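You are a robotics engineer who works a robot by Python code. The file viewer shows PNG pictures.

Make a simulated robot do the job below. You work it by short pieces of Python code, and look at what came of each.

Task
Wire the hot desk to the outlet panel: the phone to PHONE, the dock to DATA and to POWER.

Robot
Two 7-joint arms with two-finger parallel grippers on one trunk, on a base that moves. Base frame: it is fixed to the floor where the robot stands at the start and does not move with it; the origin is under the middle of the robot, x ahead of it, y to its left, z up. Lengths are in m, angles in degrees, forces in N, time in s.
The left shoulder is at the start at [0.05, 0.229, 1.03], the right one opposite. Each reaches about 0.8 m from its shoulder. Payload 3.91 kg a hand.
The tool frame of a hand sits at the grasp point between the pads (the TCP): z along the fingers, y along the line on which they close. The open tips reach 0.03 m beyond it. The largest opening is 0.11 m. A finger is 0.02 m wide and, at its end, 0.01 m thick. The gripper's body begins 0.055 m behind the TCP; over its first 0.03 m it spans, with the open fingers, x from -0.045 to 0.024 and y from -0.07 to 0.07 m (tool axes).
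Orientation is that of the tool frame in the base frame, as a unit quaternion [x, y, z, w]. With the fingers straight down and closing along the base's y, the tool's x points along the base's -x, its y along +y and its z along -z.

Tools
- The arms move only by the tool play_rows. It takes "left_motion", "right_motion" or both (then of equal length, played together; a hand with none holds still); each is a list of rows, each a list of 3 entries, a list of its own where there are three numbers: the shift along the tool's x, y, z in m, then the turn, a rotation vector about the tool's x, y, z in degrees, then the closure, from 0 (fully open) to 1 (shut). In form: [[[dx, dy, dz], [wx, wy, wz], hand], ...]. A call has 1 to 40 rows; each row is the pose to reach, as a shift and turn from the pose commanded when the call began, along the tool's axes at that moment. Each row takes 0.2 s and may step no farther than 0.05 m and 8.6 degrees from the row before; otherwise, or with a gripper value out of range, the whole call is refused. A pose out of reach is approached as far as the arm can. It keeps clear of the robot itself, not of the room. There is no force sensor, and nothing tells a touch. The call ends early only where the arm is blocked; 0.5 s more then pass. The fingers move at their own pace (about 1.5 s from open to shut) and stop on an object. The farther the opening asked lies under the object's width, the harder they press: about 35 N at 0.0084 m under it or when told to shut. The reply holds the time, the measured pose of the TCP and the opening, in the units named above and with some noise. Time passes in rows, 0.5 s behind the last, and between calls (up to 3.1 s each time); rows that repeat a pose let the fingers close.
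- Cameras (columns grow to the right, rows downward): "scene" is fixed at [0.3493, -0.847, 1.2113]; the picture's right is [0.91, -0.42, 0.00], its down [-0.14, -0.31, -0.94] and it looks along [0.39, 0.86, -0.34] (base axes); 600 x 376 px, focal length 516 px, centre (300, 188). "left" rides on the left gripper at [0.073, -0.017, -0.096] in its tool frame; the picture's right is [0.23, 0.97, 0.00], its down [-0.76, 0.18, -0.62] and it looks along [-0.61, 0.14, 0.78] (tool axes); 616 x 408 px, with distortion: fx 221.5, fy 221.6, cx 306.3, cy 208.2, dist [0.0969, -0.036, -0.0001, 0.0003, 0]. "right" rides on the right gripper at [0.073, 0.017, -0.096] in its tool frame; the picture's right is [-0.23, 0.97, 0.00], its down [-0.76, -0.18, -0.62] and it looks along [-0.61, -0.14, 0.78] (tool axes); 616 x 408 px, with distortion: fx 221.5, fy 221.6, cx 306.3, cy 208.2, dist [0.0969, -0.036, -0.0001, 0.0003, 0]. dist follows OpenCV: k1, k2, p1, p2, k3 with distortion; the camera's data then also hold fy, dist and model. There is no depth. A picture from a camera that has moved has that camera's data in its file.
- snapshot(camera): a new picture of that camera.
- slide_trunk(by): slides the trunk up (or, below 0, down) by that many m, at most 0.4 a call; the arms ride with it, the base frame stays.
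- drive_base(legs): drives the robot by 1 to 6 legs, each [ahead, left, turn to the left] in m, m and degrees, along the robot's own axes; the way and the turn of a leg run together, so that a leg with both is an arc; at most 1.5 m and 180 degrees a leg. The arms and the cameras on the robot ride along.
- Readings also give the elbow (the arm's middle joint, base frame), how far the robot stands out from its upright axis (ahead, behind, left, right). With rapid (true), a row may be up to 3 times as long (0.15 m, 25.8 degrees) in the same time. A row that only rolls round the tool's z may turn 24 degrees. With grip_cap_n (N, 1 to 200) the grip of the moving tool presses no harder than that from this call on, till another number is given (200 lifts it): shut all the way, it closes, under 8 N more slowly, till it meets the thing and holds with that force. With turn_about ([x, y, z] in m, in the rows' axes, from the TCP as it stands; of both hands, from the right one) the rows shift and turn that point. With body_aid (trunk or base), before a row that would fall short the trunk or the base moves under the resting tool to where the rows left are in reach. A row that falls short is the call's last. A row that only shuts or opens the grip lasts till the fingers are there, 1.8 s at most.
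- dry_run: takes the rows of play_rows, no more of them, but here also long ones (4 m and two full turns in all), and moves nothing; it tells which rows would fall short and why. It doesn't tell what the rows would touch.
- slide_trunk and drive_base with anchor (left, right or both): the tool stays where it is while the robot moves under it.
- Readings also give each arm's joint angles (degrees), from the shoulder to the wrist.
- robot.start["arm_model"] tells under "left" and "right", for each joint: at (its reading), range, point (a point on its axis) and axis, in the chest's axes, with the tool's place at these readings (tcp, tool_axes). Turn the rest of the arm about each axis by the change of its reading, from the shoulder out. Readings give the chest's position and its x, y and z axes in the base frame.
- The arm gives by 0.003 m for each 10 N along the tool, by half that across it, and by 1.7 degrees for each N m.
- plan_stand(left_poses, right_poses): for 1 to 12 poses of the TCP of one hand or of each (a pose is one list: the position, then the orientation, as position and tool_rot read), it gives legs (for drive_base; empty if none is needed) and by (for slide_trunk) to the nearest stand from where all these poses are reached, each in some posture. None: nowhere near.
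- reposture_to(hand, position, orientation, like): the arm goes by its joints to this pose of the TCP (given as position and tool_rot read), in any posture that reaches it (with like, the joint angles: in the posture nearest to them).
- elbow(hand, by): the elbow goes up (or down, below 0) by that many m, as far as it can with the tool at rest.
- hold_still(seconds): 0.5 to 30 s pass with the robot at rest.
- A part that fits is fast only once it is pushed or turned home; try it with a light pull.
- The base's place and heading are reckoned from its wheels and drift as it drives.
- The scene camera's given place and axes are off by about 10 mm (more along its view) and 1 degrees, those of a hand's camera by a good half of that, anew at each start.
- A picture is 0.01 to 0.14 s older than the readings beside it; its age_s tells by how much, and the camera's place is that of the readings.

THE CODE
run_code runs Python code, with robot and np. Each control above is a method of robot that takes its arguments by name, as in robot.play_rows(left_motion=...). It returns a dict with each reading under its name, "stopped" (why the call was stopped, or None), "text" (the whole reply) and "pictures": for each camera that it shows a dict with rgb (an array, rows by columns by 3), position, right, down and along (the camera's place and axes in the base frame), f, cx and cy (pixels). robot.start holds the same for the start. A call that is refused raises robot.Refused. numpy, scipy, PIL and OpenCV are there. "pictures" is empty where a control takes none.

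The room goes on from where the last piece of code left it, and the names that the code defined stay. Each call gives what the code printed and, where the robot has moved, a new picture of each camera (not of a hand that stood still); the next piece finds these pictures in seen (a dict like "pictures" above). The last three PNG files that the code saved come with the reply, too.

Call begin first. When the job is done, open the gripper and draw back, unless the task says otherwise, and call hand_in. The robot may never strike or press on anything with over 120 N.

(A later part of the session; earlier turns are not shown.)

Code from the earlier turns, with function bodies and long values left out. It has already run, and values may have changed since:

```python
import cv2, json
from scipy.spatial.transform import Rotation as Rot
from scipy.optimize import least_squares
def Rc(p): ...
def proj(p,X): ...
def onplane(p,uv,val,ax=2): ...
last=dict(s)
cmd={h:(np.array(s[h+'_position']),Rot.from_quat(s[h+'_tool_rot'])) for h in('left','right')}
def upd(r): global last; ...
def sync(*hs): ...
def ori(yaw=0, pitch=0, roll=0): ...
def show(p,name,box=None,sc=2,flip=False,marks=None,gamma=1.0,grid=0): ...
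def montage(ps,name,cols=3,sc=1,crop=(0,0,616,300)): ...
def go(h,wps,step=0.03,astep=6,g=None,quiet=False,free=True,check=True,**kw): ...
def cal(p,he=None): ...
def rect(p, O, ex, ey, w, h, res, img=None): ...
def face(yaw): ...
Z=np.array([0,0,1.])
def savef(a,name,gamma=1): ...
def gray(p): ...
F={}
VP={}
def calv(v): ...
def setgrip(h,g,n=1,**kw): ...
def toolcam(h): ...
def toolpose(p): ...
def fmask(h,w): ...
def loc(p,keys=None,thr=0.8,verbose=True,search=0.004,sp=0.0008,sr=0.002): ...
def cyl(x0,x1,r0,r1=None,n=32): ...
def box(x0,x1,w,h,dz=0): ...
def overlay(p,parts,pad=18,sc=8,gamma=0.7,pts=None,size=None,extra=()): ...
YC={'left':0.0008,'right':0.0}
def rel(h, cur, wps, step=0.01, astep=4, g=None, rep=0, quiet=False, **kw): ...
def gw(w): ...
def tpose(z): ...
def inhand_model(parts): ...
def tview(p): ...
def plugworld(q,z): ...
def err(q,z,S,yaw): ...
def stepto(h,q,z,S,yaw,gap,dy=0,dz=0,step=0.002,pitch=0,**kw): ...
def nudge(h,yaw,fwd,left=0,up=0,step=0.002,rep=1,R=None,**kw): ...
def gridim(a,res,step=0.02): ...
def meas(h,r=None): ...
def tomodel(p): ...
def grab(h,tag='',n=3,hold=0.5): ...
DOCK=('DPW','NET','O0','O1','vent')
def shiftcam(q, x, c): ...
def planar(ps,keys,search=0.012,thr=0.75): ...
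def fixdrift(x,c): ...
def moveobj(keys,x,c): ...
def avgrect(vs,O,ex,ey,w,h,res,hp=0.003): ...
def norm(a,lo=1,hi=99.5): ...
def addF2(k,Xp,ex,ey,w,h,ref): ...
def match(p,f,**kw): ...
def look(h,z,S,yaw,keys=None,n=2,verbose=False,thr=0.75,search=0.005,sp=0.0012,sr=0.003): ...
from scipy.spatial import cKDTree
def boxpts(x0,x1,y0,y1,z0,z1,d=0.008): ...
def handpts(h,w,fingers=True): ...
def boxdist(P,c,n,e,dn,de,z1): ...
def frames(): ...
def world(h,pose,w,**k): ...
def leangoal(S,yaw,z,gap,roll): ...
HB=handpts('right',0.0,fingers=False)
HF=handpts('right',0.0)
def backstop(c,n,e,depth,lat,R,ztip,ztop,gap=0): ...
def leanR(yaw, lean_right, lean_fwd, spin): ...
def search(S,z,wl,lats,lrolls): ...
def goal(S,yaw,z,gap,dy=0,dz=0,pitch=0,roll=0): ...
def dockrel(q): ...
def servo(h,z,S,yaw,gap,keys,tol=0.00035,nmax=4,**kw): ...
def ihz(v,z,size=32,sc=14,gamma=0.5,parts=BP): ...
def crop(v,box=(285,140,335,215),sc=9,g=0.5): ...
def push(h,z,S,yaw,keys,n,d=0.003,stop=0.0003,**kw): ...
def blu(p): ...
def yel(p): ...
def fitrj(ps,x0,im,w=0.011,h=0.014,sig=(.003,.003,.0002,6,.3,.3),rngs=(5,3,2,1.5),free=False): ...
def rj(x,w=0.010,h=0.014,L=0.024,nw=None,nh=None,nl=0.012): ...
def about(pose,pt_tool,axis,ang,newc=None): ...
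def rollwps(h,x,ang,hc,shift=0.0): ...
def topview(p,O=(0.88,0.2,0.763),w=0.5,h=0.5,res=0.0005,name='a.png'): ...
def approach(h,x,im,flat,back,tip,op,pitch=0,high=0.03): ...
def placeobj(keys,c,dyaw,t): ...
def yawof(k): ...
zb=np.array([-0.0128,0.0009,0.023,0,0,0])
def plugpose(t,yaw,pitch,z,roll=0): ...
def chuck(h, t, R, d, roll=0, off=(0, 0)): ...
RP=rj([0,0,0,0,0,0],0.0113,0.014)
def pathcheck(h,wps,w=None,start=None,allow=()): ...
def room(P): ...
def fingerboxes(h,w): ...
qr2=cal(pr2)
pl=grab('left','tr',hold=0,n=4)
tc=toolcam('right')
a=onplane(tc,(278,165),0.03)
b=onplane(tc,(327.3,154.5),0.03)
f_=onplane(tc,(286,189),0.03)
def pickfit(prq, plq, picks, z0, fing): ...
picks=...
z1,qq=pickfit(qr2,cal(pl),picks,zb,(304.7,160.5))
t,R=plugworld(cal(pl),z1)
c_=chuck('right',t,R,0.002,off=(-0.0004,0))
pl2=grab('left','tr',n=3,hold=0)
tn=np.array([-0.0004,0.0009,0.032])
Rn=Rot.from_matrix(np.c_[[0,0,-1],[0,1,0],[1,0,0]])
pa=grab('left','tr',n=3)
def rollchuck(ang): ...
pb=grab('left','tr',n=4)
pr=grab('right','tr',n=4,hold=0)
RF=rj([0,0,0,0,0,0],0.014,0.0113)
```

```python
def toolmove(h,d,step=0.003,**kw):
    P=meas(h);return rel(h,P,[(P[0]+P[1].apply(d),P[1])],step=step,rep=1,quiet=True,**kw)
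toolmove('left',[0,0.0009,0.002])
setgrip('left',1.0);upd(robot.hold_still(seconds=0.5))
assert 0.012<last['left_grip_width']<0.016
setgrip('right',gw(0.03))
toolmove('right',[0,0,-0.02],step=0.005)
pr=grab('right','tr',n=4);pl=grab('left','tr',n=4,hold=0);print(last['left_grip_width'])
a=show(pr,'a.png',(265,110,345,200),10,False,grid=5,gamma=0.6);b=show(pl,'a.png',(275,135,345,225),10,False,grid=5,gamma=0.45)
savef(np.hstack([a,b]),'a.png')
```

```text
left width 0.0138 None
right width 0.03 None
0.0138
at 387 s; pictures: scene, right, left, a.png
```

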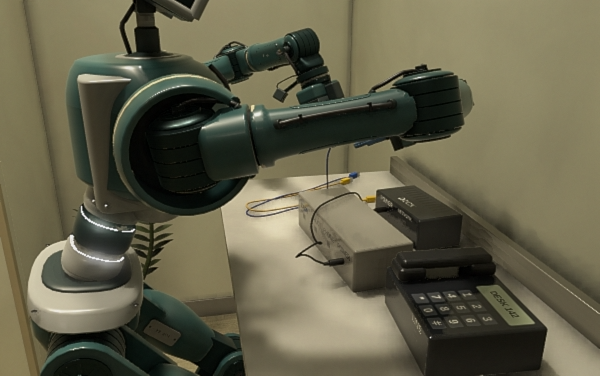

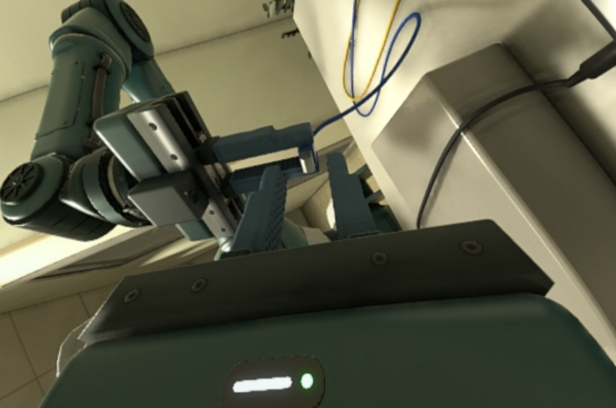

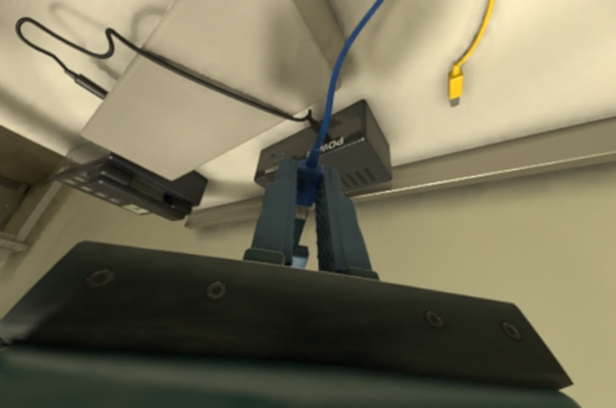

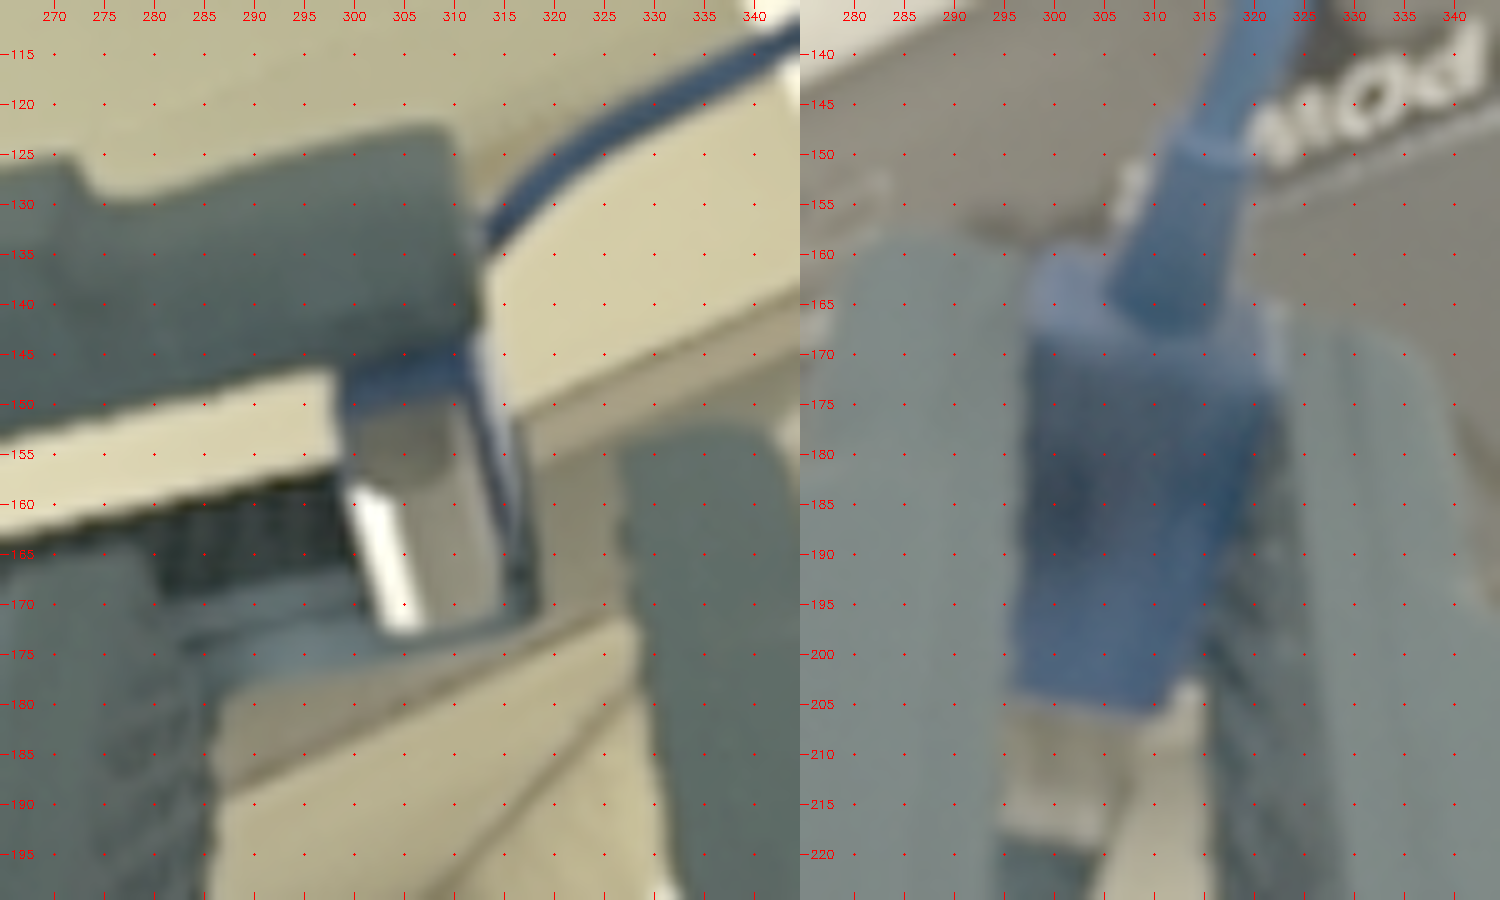

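```python
def pickfit(prq,plq,picks,z0,fings):
    tl,Rl=toolpose(plq);tvl=toolcam('left')
    def mk(y):
        z=np.array(z0,float);z[0]+=y[0];z[2]+=y[1];z[4]+=y[2]*100;q=dict(prq);q['position']=prq['position']+y[3:6];return z,q
    def f(y):
        z,q=mk(y);t,R=tpose(z)
        r=[(proj(q,tl+Rl.apply(P))[0]-uv)/0.4 for P,uv in fings]
        for c,P,uv in picks:
            Pt=t+R.apply(P);r.append((proj(q,tl+Rl.apply(Pt))[0]-uv if c=='r' else proj(tvl,Pt)[0]-uv)/0.4)
        return np.r_[np.concatenate(r),y[:2]/0.003,y[2]/0.005,y[3:6]/0.0015]
    sol=least_squares(f,np.zeros(6),x_scale=1e-3);z,q=mk(sol.x)
    print('z',z,'cam shift',(sol.x[3:6]*1e3).round(1),'res px',(sol.fun[:-6]*0.4).round(1));return z,q
qr=cal(pr);ql=cal(pl);tl,Rl=toolpose(ql);cam=Rl.inv().apply(qr['position']-tl);print('right cam in left tool',cam);sg=np.sign(cam[1])
def rjflat(w=0.0143,h=0.0113,L=0.0245,nl=0.0128):
    nose=np.vstack([box(0,nl-0.004,0.0117,0.008),box(nl-0.002,nl-0.0015,0.0112,0.0065),box(nl-0.0003,nl,0.0105,0.003)])
    return [box(-L,0,w,h),nose,cyl(-L-0.010,-L,0.0028,0.0034)]
RF=rjflat()
picks=[('l',(-0.0003,0,0.0053),(301.7,205.0)),('r',(-0.0003,sg*0.0068,0.0053),(298.2,150))]
zf,qq=pickfit(qr,ql,picks,[-0.0149,0.0009,0.0242,0,0,0],[((-0.0097,0.0009+sg*0.007,0.03),(312.8,142.6))])
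t,R=plugworld(ql,zf);FB=[tl+Rl.apply(P) for P in fingerboxes('left',0.0138)]
savef(np.hstack([overlay(tview(pl),inhand_model(RF)(zf),size=45,sc=10,gamma=0.5),overlay(qq,[t+R.apply(P) for P in RF[:2]]+FB,size=36,sc=12,gamma=0.6)[:0]]) if False else np.hstack([overlay(tview(pl),inhand_model(RF)(zf),size=45,sc=10,gamma=0.5),overlay(qq,[t+R.apply(P) for P in RF[:2]]+FB,size=30,sc=15,gamma=0.6)]),'a.png')
```

```text
right cam in left tool [-0.1673  0.0739  0.0383]
z [-0.014   0.0009  0.0239  0.      0.0023  0.    ] cam shift [-0.5 -0.7 -0.2] res px [ 0.2  0.7 -1.3 -0.1 -0.2 -0.6]
at 387 s; pictures: a.png
```

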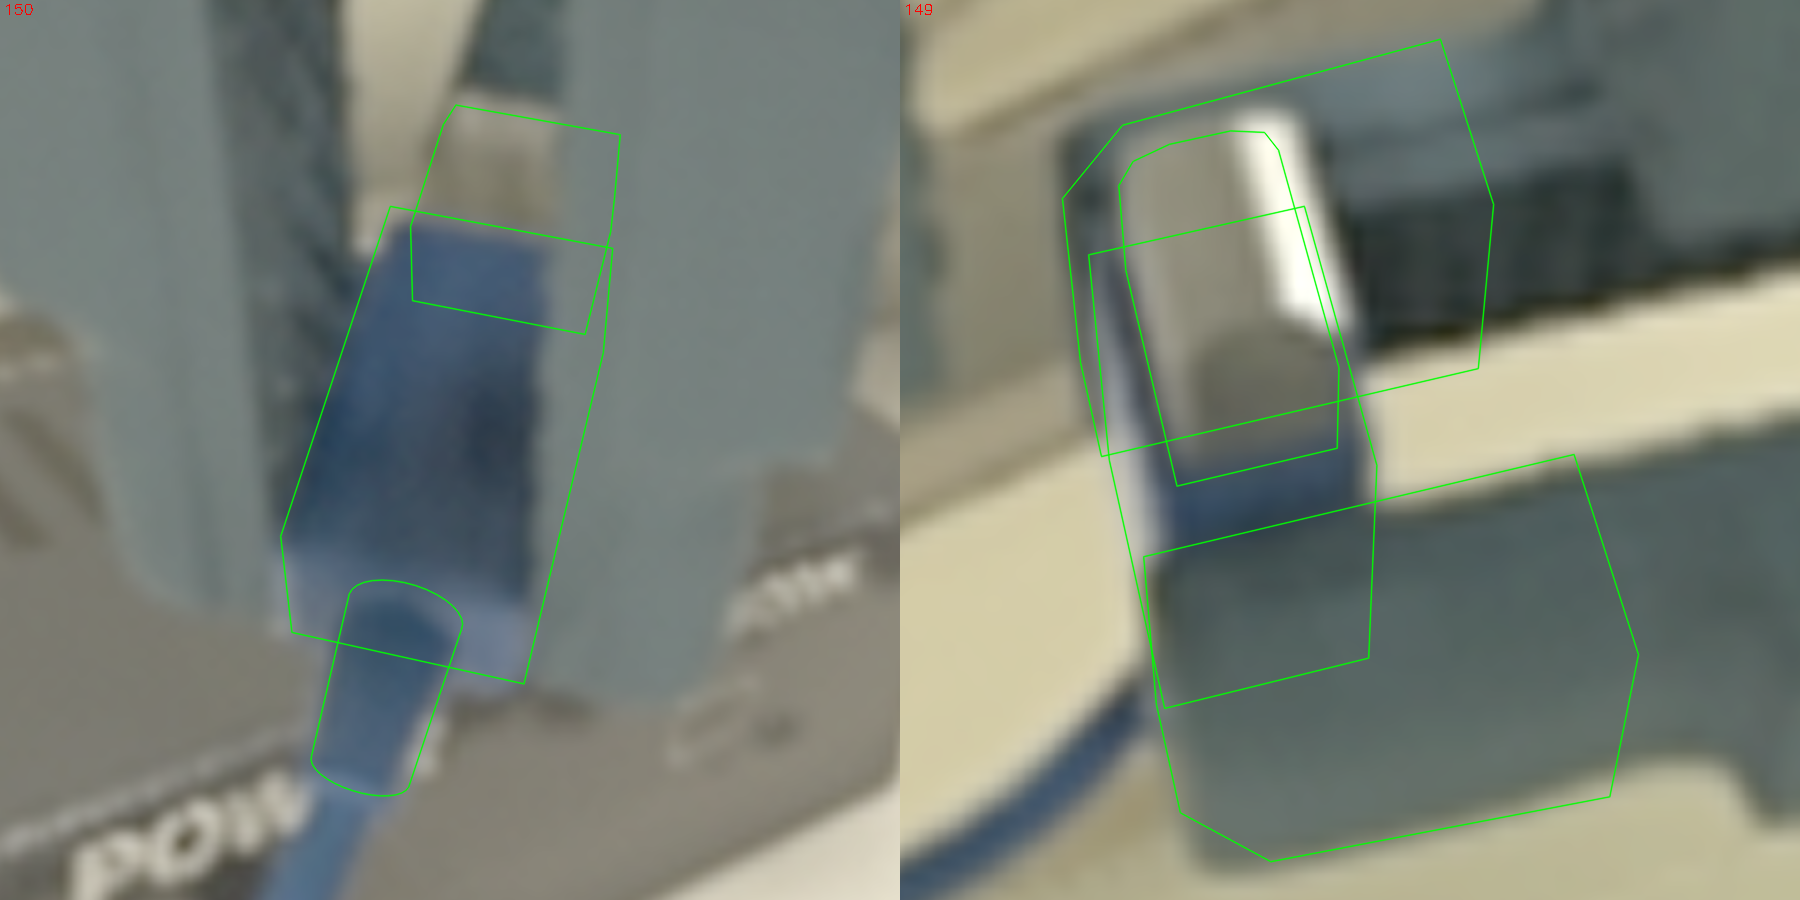

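```python
RF=rjflat(nl=0.014);zf=np.array([-0.0140,0.0009,0.0240,0,0,0])
fp,fd,fh=frames();yN=yawof('NET_S');SN=F['NET_S']['X']-Z*0.0002
def bsearch(S,yaw,z,depth,ztop,lats,spins,lrs,lfs,obj,ztip=None,wl=0.014,top=8):
    n,e=face(yaw);T=cKDTree(np.vstack([world('left',goal(S,yaw,z,g_),wl) for g_ in(0,0.016)]));out=[]
    for spin in spins:
      for lr in lrs:
        for lf in lfs:
          for lat in lats:
            Rp=backstop(S,n,e,depth,lat,leanR(yaw,lr,lf,spin),ztip or ztop-0.016,ztop,gap=0.004);PR=Rp[0]+Rp[1].apply(HB);rm=room(PR);hd=T.query(PR)[0].min()
            rf=room(Rp[0]+Rp[1].apply(HF));rf.pop(obj)
            out.append((min(hd,rm['wall']-0.004,rm[obj]+0.004,min(rf.values())+0.004),spin,lr,lf,lat,hd,rm['wall'],rm[obj],rf['rail'],rf['handset']))
    out.sort(reverse=True)
    for o in out[:top]: print('  ',np.round(o,3))
bsearch(SN,yN,zf,0.1,0.828,(0.0,0.012),range(-20,21,10),(35,42,50,56),(0,6,12),'dock')
```

```text
[ 0.002  0.    42.    12.     0.012  0.002  0.009  0.04   0.001  0.091]
   [ 0.002  0.    42.    12.     0.     0.002  0.01   0.032  0.002  0.1  ]
   [ 0.002  0.    35.    12.     0.012  0.002  0.01   0.042  0.001  0.098]
   [  0.002 -10.     42.     12.      0.      0.002   0.008   0.031   0.001
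   0.1  ]
   [ 0.002  0.    50.    12.     0.012  0.002  0.007  0.037 -0.001  0.072]
   [ 0.002  0.    35.    12.     0.     0.002  0.011  0.035  0.003  0.108]
   [  0.001 -10.     35.     12.      0.012   0.001   0.009   0.041  -0.
   0.098]
   [ 0.001  0.    50.    12.     0.     0.001  0.008  0.028  0.001  0.077]
at 387 s; pictures: none, as the robot has not moved
```

```python
FPr=np.vstack([np.array([(x,sg*y,z) for x in(-0.0097,0.0097) for sg in(1,-1) for y,z in((0.0,0.03),(0.006,0.03),(0.0085,0.0288),(0.01,0.026),(0.0105,0.008),(0.016,0.006))])])
def toppress(S,n,e,depth,lat,R,ztop,gap=0):
    Pf=R.apply(FPr);i=Pf[:,2].argmin();low=Pf[np.abs(Pf[:,2]-Pf[i,2])<0.0005].mean(0)
    t=S+n*depth+e*lat;t[2]=ztop+gap;return t-low,R
def tsearch(S,yaw,z,ztop,depths,lats,spins,lrs,lfs,obj,wl=0.014,top=8):
    n,e=face(yaw);T=cKDTree(np.vstack([world('left',goal(S,yaw,z,g_),wl) for g_ in(0,0.016)]));out=[]
    for spin in spins:
      for lr in lrs:
        for lf in lfs:
          for lat in lats:
           for dp in depths:
            Rp=toppress(S,n,e,dp,lat,leanR(yaw,lr,lf,spin),ztop);PR=Rp[0]+Rp[1].apply(HB);rm=room(PR);hd=T.query(PR)[0].min()
            out.append((min(hd,rm['wall']-0.004,min(rm.values())+0.004),spin,lr,lf,lat,dp,hd,rm['wall'],rm[obj],rm['handset']))
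    out.sort(reverse=True)
    for o in out[:top]: print('  ',np.round(o,3))
tsearch(SN,yN,zf,0.828,(0.07,0.08),(0.015,0.03),(-10,0,10,20),(30,38,45),(0,),'dock')
```

```text
[ 0.012 10.    45.     0.     0.03   0.07   0.012  0.016  0.068  0.077]
   [ 0.011  0.    45.     0.     0.03   0.08   0.011  0.021  0.068  0.071]
   [ 0.01   0.    45.     0.     0.03   0.07   0.01   0.031  0.068  0.065]
   [ 0.006 10.    38.     0.     0.03   0.07   0.006  0.017  0.07   0.088]
   [ 0.005 10.    45.     0.     0.015  0.07   0.005  0.018  0.058  0.088]
   [  0.005 -10.     45.      0.      0.03    0.08    0.005   0.029   0.068
   0.065]
   [  0.004 -10.     45.      0.      0.03    0.07    0.004   0.039   0.068
   0.061]
   [ 0.004 10.    45.     0.     0.015  0.08   0.005  0.008  0.058  0.095]
at 387 s; pictures: none, as the robot has not moved
```

```python
tsearch(SN,yN,zf,0.828,(0.065,0.075),(0.022,0.03),(0,5,10),(50,55,60),(0,),'dock',top=6)
toolmove('right',[0,0,-0.012],step=0.005)
sync('right');P=cmd['right']
wr=[(P[0]+[-0.04,-0.12,0.03],P[1]),((0.82,-0.25,1.0),leanR(yN,30,0,0))]
pathcheck('right',wr);go('right',wr,step=0.02)
gp=goal(SN,yN,zf,0.019,dz=0.06)
wl=[((0.87,0.02,0.95),ori(-25,8)),gp];pathcheck('left',wl);go('left',wl,step=0.012)
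q,e,ok=look('left',zf,SN,yN,DOCK,verbose=True)
```

```text
[ 0.02   0.    50.     0.     0.03   0.075  0.02   0.024  0.067  0.062]
   [ 0.019  0.    55.     0.     0.03   0.075  0.02   0.023  0.065  0.061]
   [ 0.019  0.    55.     0.     0.022  0.075  0.02   0.024  0.058  0.067]
   [ 0.013  5.    55.     0.     0.022  0.065  0.013  0.025  0.058  0.069]
   [ 0.013  5.    55.     0.     0.03   0.065  0.013  0.024  0.065  0.064]
   [ 0.013  5.    50.     0.     0.022  0.065  0.013  0.025  0.061  0.071]
{'wall': 0.036}
right t 395.3 pos [ 0.8194 -0.2491  0.9991] err mm [-0.6  0.9 -0.9] rot err [-0.1 -0.   0.1] w 0.03 J [102.1, 70.4, -81.0, 112.0, -57.7, 85.1, -132.1]
{'dock': 0.034, 'panel': 0.033}
left t 398.9 pos [ 0.8977 -0.0626  0.8828] err mm [-2.2 -1.  -0.5] rot err [ 0.2 -0.1  0. ] w 0.0138 J [93.9, 5.6, -89.6, 80.4, -86.5, 91.6, -107.2]
view 151 n 2 shift [ 1.2  -0.53  0.45] rot [-0.01 -0.07 -0.08] rms 0.062 ['DPWw0', 'DPWw1']
gap 20.0 left -1.6 up 59.9 mm | yaw -0.2 pitch 0.2 roll 0.2
at 400 s; pictures: scene, right, left
```

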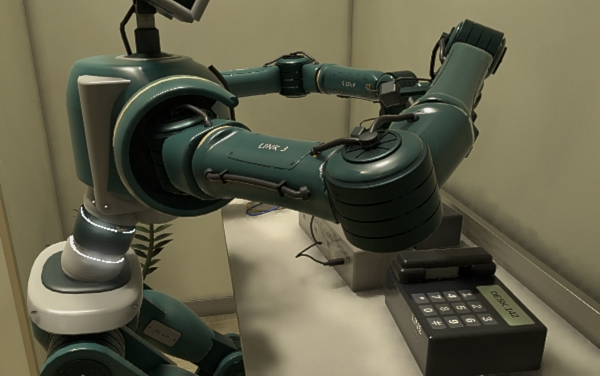

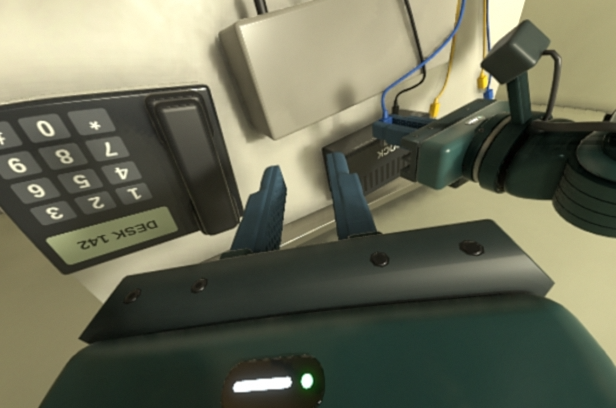

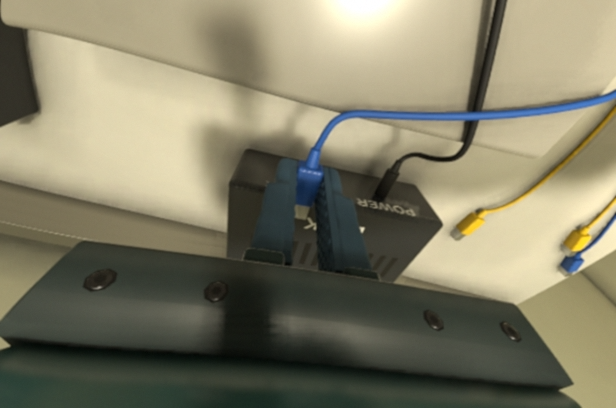

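```python
stepto('left',q,zf,SN,yN,0.019,0,0.025,step=0.006);q,e,ok=look('left',zf,SN,yN,DOCK,verbose=True)
stepto('left',q,zf,SN,yN,0.018,0,0.0,step=0.004);q,e,ok=look('left',zf,SN,yN,DOCK,verbose=True,n=4)
def mouth(S,yaw,w=0.0133,h=0.0098):
    n,e=face(yaw);return np.array([S+e*a*w/2+Z*b*h/2 for a,b in((-1,-1),(1,-1),(1,1),(-1,1))])
def showins(q,z,S,yaw,c,parts=RF):
    t,R=plugworld(q,z);savef(overlay(q,[t+R.apply(P) for P in parts],size=56,sc=8,gamma=0.5,extra=[mouth(S,yaw)]),'a.png')
    n,e=face(yaw);savef(gridim(norm(np.log(5+rect(q,c,e,Z,0.2,0.09,0.000125,gray(q))[0].clip(0)),1,92),0.000125,0.01),'b.png')
showins(q,zf,SN,yN,fd[0])
```

```text
left asked [  1.2   1.5 -34.8] got [  2.3   2.  -35.1] rot [-0.44  0.25 -0.11] w 0.0138
view 152 n 2 shift [ 0.51 -0.59  0.17] rot [-0.01 -0.03 -0.05] rms 0.036 ['DPWw0', 'DPWw1']
gap 18.3 left 0.9 up 25.1 mm | yaw -0.2 pitch 0.0 roll -0.4
left asked [  0.2  -1.2 -25.1] got [ -0.4  -1.4 -24.5] rot [ 0.45 -0.14  0.69] w 0.0138
view 153 n 1 shift [ 0.22 -0.5  -0.26] rot [-0.03  0.   -0.03] rms 0.004 ['DPWw0']
gap 17.8 left 0.0 up -0.1 mm | yaw 0.4 pitch 0.1 roll 0.2
at 404 s; pictures: scene, left, a.png, b.png
```

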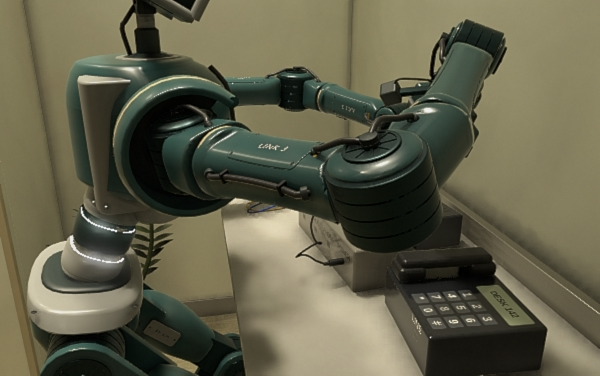

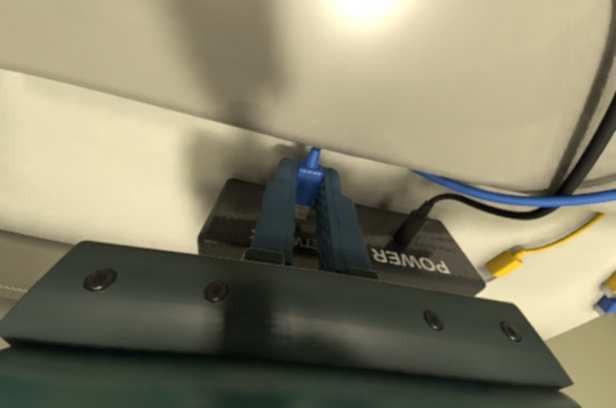

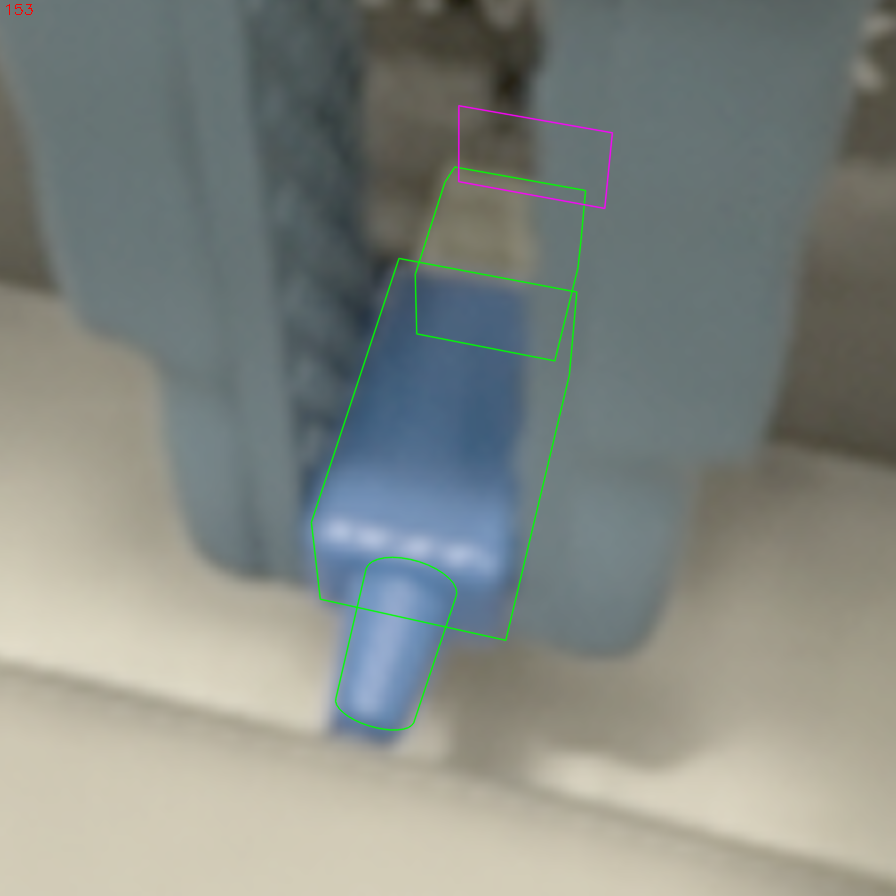

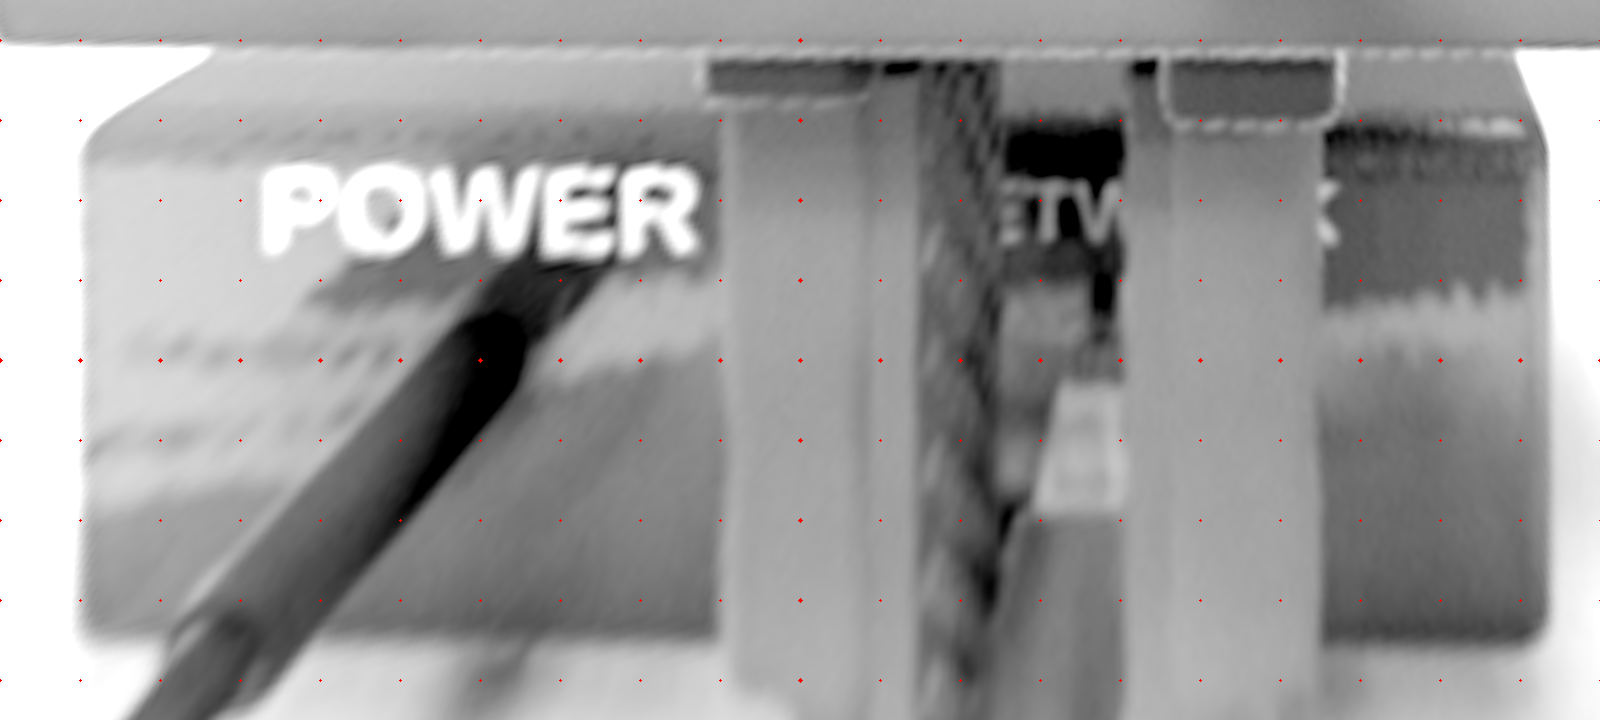

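```python
ref=q['id'];c0=fd[0].copy();nN,eN=face(yN)
for j,(o,zz,w_,h_) in enumerate(((-0.057,0.019,0.022,0.014),(-0.04,0.020,0.02,0.012),(-0.022,0.020,0.02,0.012),(0.087,-0.031,0.02,0.018))):
    addF2('NETx%d'%j,c0+eN*o+Z*zz,eN,Z,w_,h_,ref)
setgrip('right',1.0)
Rt=leanR(yN,53,0,0)
Tp=toppress(SN,nN,eN,0.072,0.026,Rt,0.828)
wr=[(Tp[0]+eN*0.10+Z*0.09-nN*0.04,leanR(yN,45,0,0)),(Tp[0]+eN*0.04+Z*0.035,Rt),(Tp[0]+Z*0.004,Rt)]
pathcheck('right',wr);go('right',wr,step=0.012);print(last['right_elbow'])
pr=grab('right','brace',n=2)
q,e,ok=look('left',zf,SN,yN,DOCK,verbose=True)
```

```text
right width 0.0 None
{'wall': 0.022, 'dock': 0.035, 'hand': 0.032}
{'wall': 0.023, 'rail': 0.023, 'dock': 0.002, 'hand': 0.021}
right t 410.3 pos [ 0.9993 -0.1139  0.8573] err mm [-0.5  0.3  1.5] rot err [ 0.2 -0.3 -0.2] w 0.0 J [77.1, 37.2, -82.7, 73.6, -51.9, 57.9, -157.8]
[0.7198, -0.4037, 0.9931]
view 155 n 3 shift [ 0.21 -0.51 -0.41] rot [-0.03  0.01 -0.02] rms 0.012 ['DPWw0', 'NETx0', 'NETx3']
gap 18.0 left 0.1 up -0.6 mm | yaw 0.4 pitch 0.1 roll 0.2
at 411 s; pictures: scene, right
```

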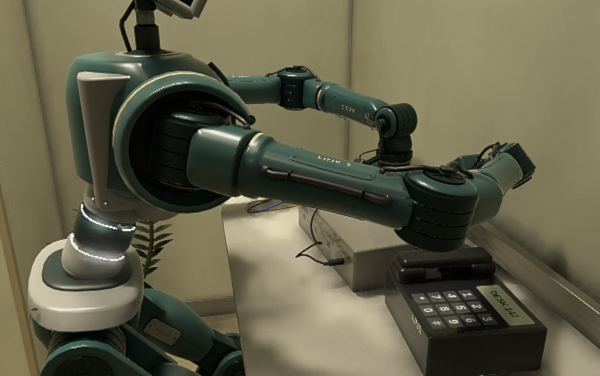

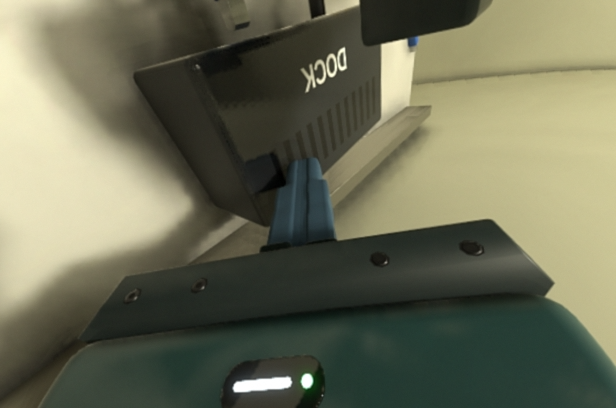

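```python
def imshift(a,b,box):
    x0,y0,x1,y1=box;A=gray(a)[y0:y1,x0:x1];B=gray(b)[y0:y1,x0:x1];w=np.eye(2,3,dtype=np.float32)
    _,w=cv2.findTransformECC(A,B,w,cv2.MOTION_TRANSLATION,(3,100,1e-6),None,3);return w[:,2]
prev=pr
for i in range(5):
    nudge('right',yN,0,0,-0.002,quiet=True,check=False);pn=grab('right','brace',n=1)
    print(i,imshift(prev,pn,(290,35,360,105)).round(2),pn['tp']);prev=pn
q,e,ok=look('left',zf,SN,yN,DOCK,verbose=True)
```

```text
0 [ 2.39 -0.25] [ 0.9988 -0.1146  0.8555]
1 [ 2.42 -0.31] [ 0.9995 -0.1146  0.8536]
2 [-0.06  0.04] [ 0.9995 -0.1146  0.8535]
3 [-0.16  0.03] [ 0.9995 -0.1147  0.8534]
4 [-0.15  0.01] [ 0.9994 -0.1148  0.8533]
view 161 n 3 shift [ 1.19 -0.57 -0.84] rot [-0.03 -0.02 -0.04] rms 0.01 ['DPWw0', 'NETx0', 'NETx3']
gap 18.5 left 0.1 up -0.3 mm | yaw 0.4 pitch 0.3 roll 0.2
at 417 s; pictures: scene, right
```

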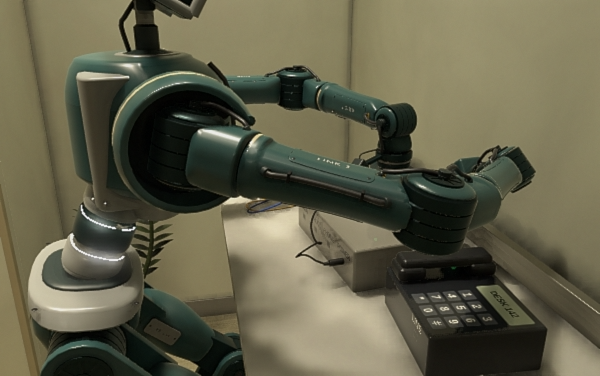

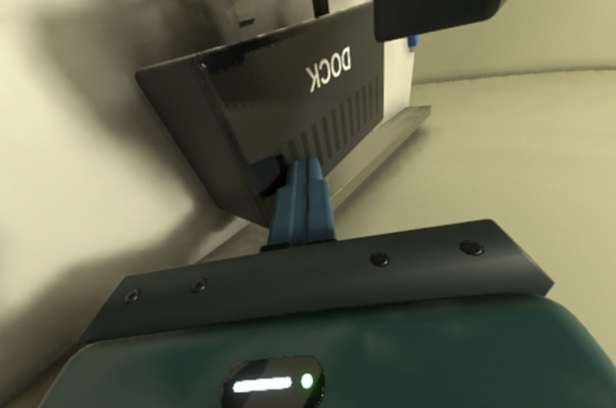

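```python
q,e=servo('left',zf,SN,yN,0.0150,DOCK,tol=0.0004,verbose=True,thr=0.7)
q,e=push('left',zf,SN,yN,DOCK,3,sp=0.002,sr=0.004,thr=0.7,verbose=True)
showins(q,zf,SN,yN,fd[0])
```

```text
view 162 n 3 shift [ 1.12 -0.59 -0.88] rot [-0.04 -0.01 -0.04] rms 0.009 ['DPWw0', 'NETx0', 'NETx3']
gap 18.5 left 0.1 up -0.2 mm | yaw 0.4 pitch 0.3 roll 0.2
view 163 n 3 shift [ 0.45 -0.46 -0.29] rot [ 0.01  0.   -0.07] rms 0.018 ['DPWw0', 'NETx0', 'NETx3']
gap 14.4 left 0.5 up -0.7 mm | yaw 0.3 pitch 0.3 roll 0.1
view 164 n 3 shift [1.44 0.22 0.13] rot [ 0.01 -0.05 -0.01] rms 0.009 ['DPWw0', 'NETx0', 'NETx3']
gap 15.2 left -0.5 up -0.1 mm | yaw 0.3 pitch 0.2 roll 0.2
view 165 n 3 shift [ 0.66 -0.1  -0.58] rot [-0.01 -0.01 -0.02] rms 0.014 ['DPWw0', 'NETx0', 'NETx3']
gap 14.3 left 0.3 up 0.4 mm | yaw 0.3 pitch 0.2 roll 0.2
pushed 3.0 view 166 n 3 shift [ 0.75 -0.68  0.64] rot [ 0.01 -0.02 -0.05] rms 0.005 ['DPWw0', 'NETx0', 'NETx3']
gap 11.7 left -0.1 up 0.3 mm | yaw 0.3 pitch 0.2 roll 0.2
      shift [ 0.8 -0.7  0.6] [ 0.01 -0.02 -0.05]
pushed 6.0 view 167 n 3 shift [-0.55 -0.48 -1.04] rot [-0.02  0.04 -0.01] rms 0.012 ['DPWw0', 'NETx0', 'NETx3']
gap 9.9 left -0.2 up -0.7 mm | yaw 0.3 pitch -0.2 roll 0.1
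      shift [-0.5 -0.5 -1. ] [-0.02  0.04 -0.01]
pushed 9.0 view 168 n 5 shift [ 0.01 -0.95 -0.61] rot [ 0.02  0.   -0.02] rms 0.068 ['DPWw0', 'DPWw1', 'NETx0', 'NETx1', 'NETx3']
gap 7.3 left -0.3 up -0.7 mm | yaw 0.2 pitch -0.1 roll 0.2
      shift [ 0.  -1.  -0.6] [ 0.02  0.   -0.02]
at 425 s; pictures: scene, left, a.png, b.png
```

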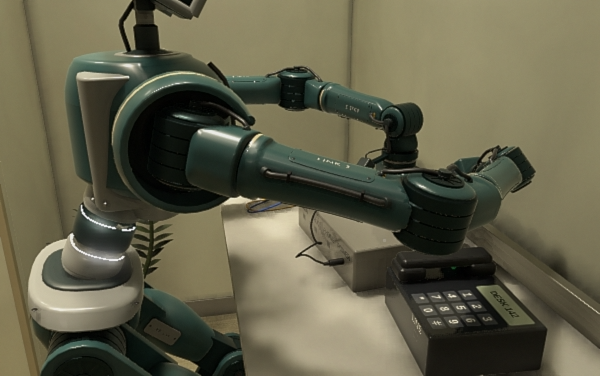

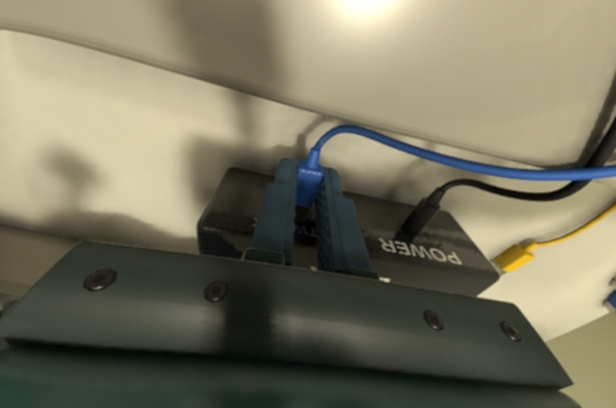

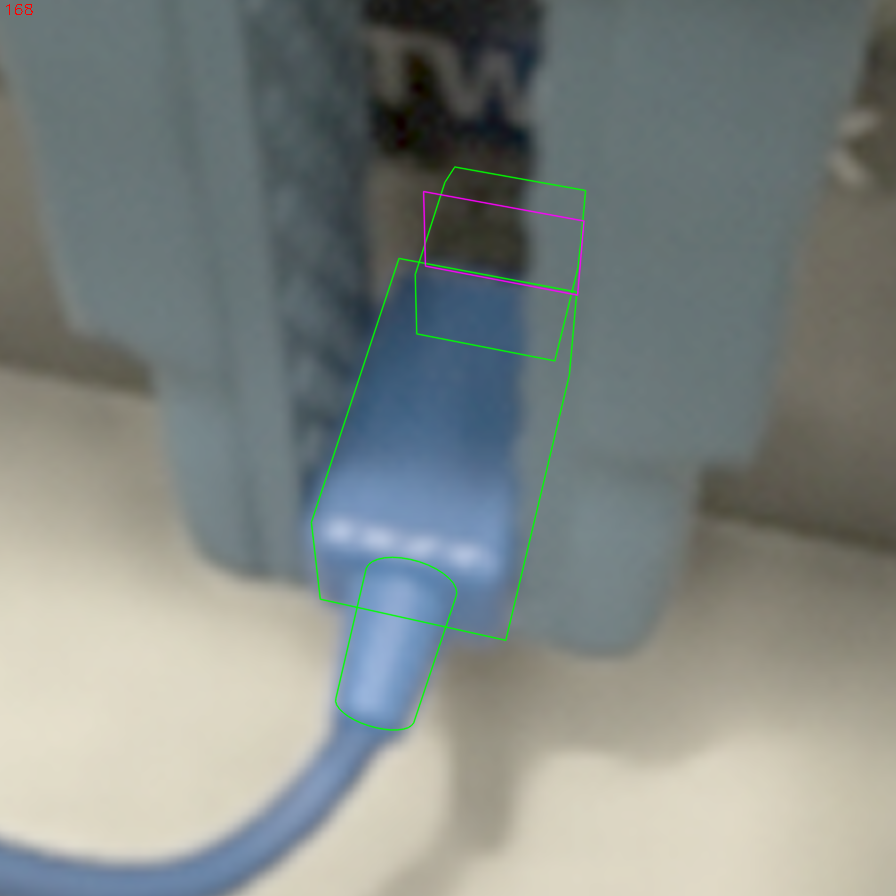

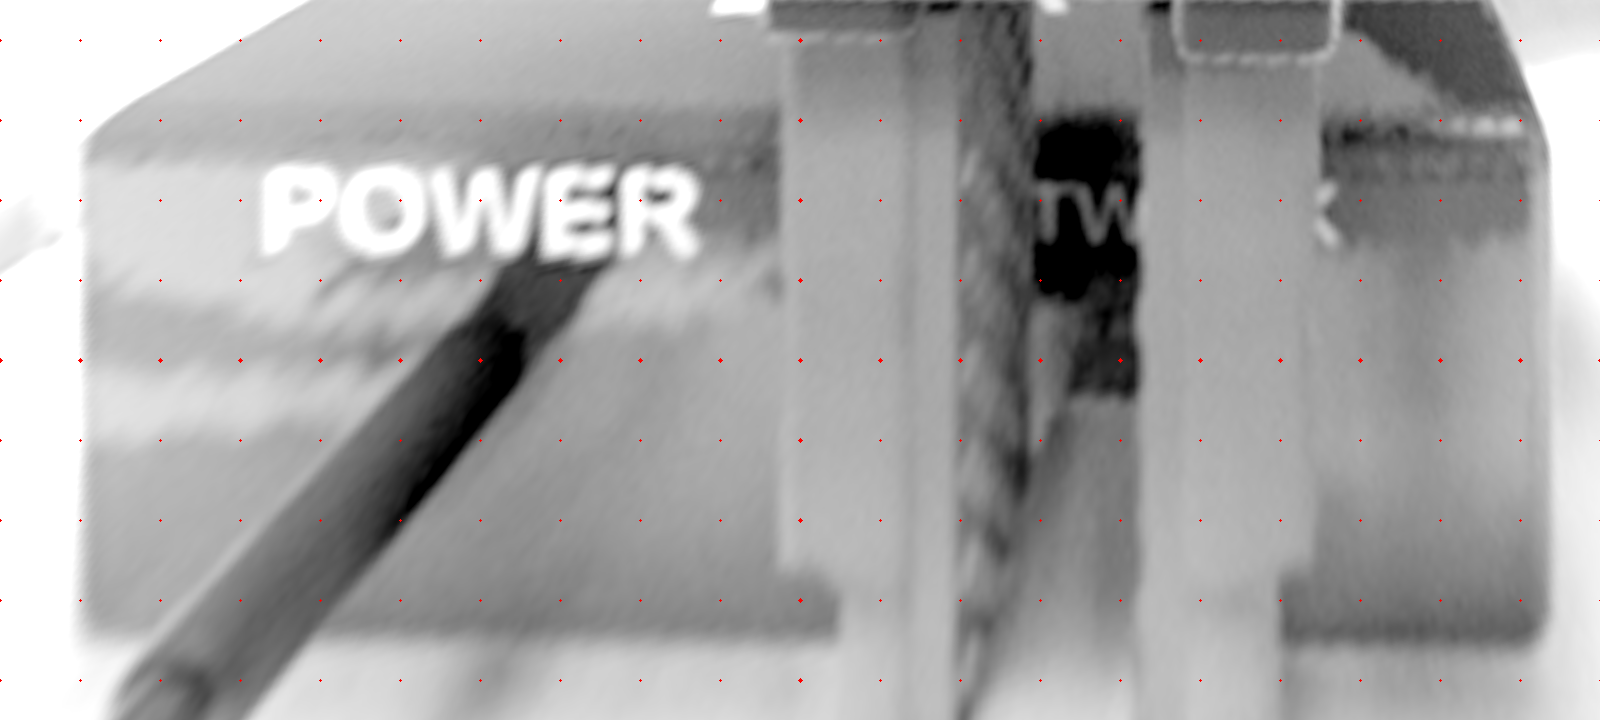

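```python
q,e=push('left',zf,SN,yN,DOCK,5,d=0.0025,stop=0.0008,sp=0.002,sr=0.004,thr=0.7)
```

```text
pushed 2.5 gap 6.0 left -0.4 up -0.7 mm | yaw 0.2 pitch -0.4 roll 0.3
      shift [-0.7 -1.5  0.7] [ 0.07 -0.   -0.06]
pushed 5.0 gap 5.6 left -0.4 up -0.7 mm | yaw 0.1 pitch -0.5 roll 0.2
      shift [-0.9 -0.8  0.8] [ 0.09  0.02 -0.15]
pushed 7.5 gap 4.9 left -0.5 up -0.5 mm | yaw 0.2 pitch -0.7 roll 0.2
      shift [-3.3  0.  -0.1] [ 0.07  0.06 -0.07]
pushed 10.0 gap 4.7 left -0.6 up -0.5 mm | yaw 0.2 pitch -0.9 roll 0.3
      shift [-3.8  0.3  0.9] [ 0.08  0.05 -0.01]
pushed 12.5 NOT LOCATED
gap -1.5 left 0.9 up -0.5 mm | yaw 0.1 pitch -0.8 roll 0.2
at 431 s; pictures: scene, left
```

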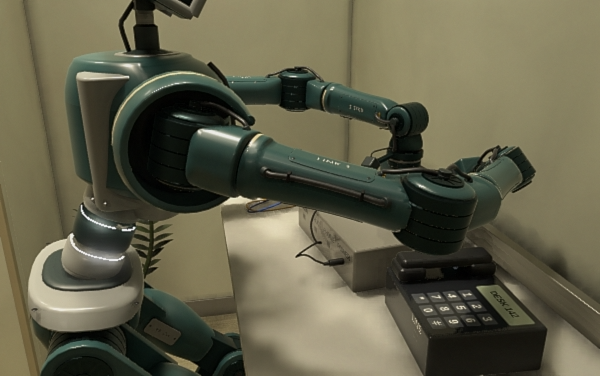

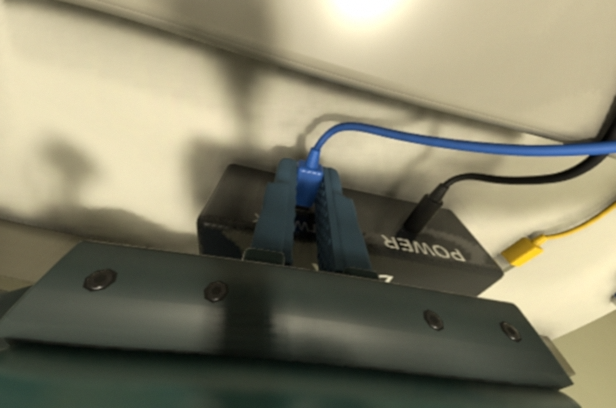

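```python
def look(h,z,S,yaw,keys=None,n=2,verbose=False,thr=0.72,search=0.005,sp=0.0012,sr=0.003,init=None):
    p=grab(h,'ins',n=n);q=loc(p,keys=keys,search=search,sp=sp,sr=sr,verbose=verbose,thr=thr,init=init)
    ok=p['id'] in VP
    if not ok: print('NOT LOCATED')
    e=err(q,z,S,yaw);return q,e,ok
def loc(p,keys=None,thr=0.8,verbose=True,search=0.004,sp=0.0008,sr=0.002,init=None):
    gray(p);p['mask']=fmask(p['hand'],p['w']);vp=np.zeros(6) if init is None else np.array(init);R_=Rc(p);got=False
    for it in range(2):
        q=cal(cal(p),vp);o=[]
        for k,f in F.items():
            if keys is not None and not k.startswith(tuple(keys)): continue
            m=match(q,f,search=search if it==0 else min(search,0.004))
            if m is not None and m[1]>thr: o.append((k,m[0]))
        if not o: break
        Xs=np.array([F[k]['X'] for k,_ in o]);uv=np.array([u for _,u in o]);got=True;names=[k for k,_ in o]
        # things slide only on the desk: height and tilt keep the tight prior
        def f(x): return np.r_[((proj(cal(cal(p),x),Xs)-uv)/0.2).ravel(),R_@x[:3]/np.array([sp,sp,min(sp,0.0009)]),R_@x[3:]/np.array([min(sr,0.0018),min(sr,0.0018),sr])]
        vp=least_squares(f,vp,loss='soft_l1',x_scale=1e-3).x
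    if not got:
        if verbose: print('no features')
        return cal(p)
    VP[p['id']]=vp;q=calv(p['id'])
    if verbose: print('view',p['id'],'shift',(R_@vp[:3]*1e3).round(2),'rot',np.degrees(R_@vp[3:]).round(2),'rms',(proj(q,Xs)-uv).std().round(3),names)
    return q
lastvp=VP[max(k for k in VP)]
q,e,ok=look('left',zf,SN,yN,DOCK,verbose=True,search=0.007,sp=0.008,sr=0.01,init=lastvp,n=4)
pn=grab('right','brace',n=2,hold=0);print(imshift(prev,pn,(290,35,360,105)),pn['tp'],prev['tp'])
showins(q,zf,SN,yN,fd[0]);montage([prev,pn],'c.png',cols=2,sc=3,crop=(130,0,430,260))
```

```text
view 174 shift [-6.01 -0.95 -0.04] rot [-0.01 -0.    0.17] rms 0.048 ['DPWw0', 'DPWw1', 'NETx0', 'NETx1', 'NETx3']
gap 4.2 left -0.5 up -0.6 mm | yaw 0.3 pitch -0.8 roll 0.2
[1.1658 5.4969] [ 1.0008 -0.1155  0.8521] [ 0.9994 -0.1148  0.8533]
at 432 s; pictures: scene, a.png, b.png, c.png
```

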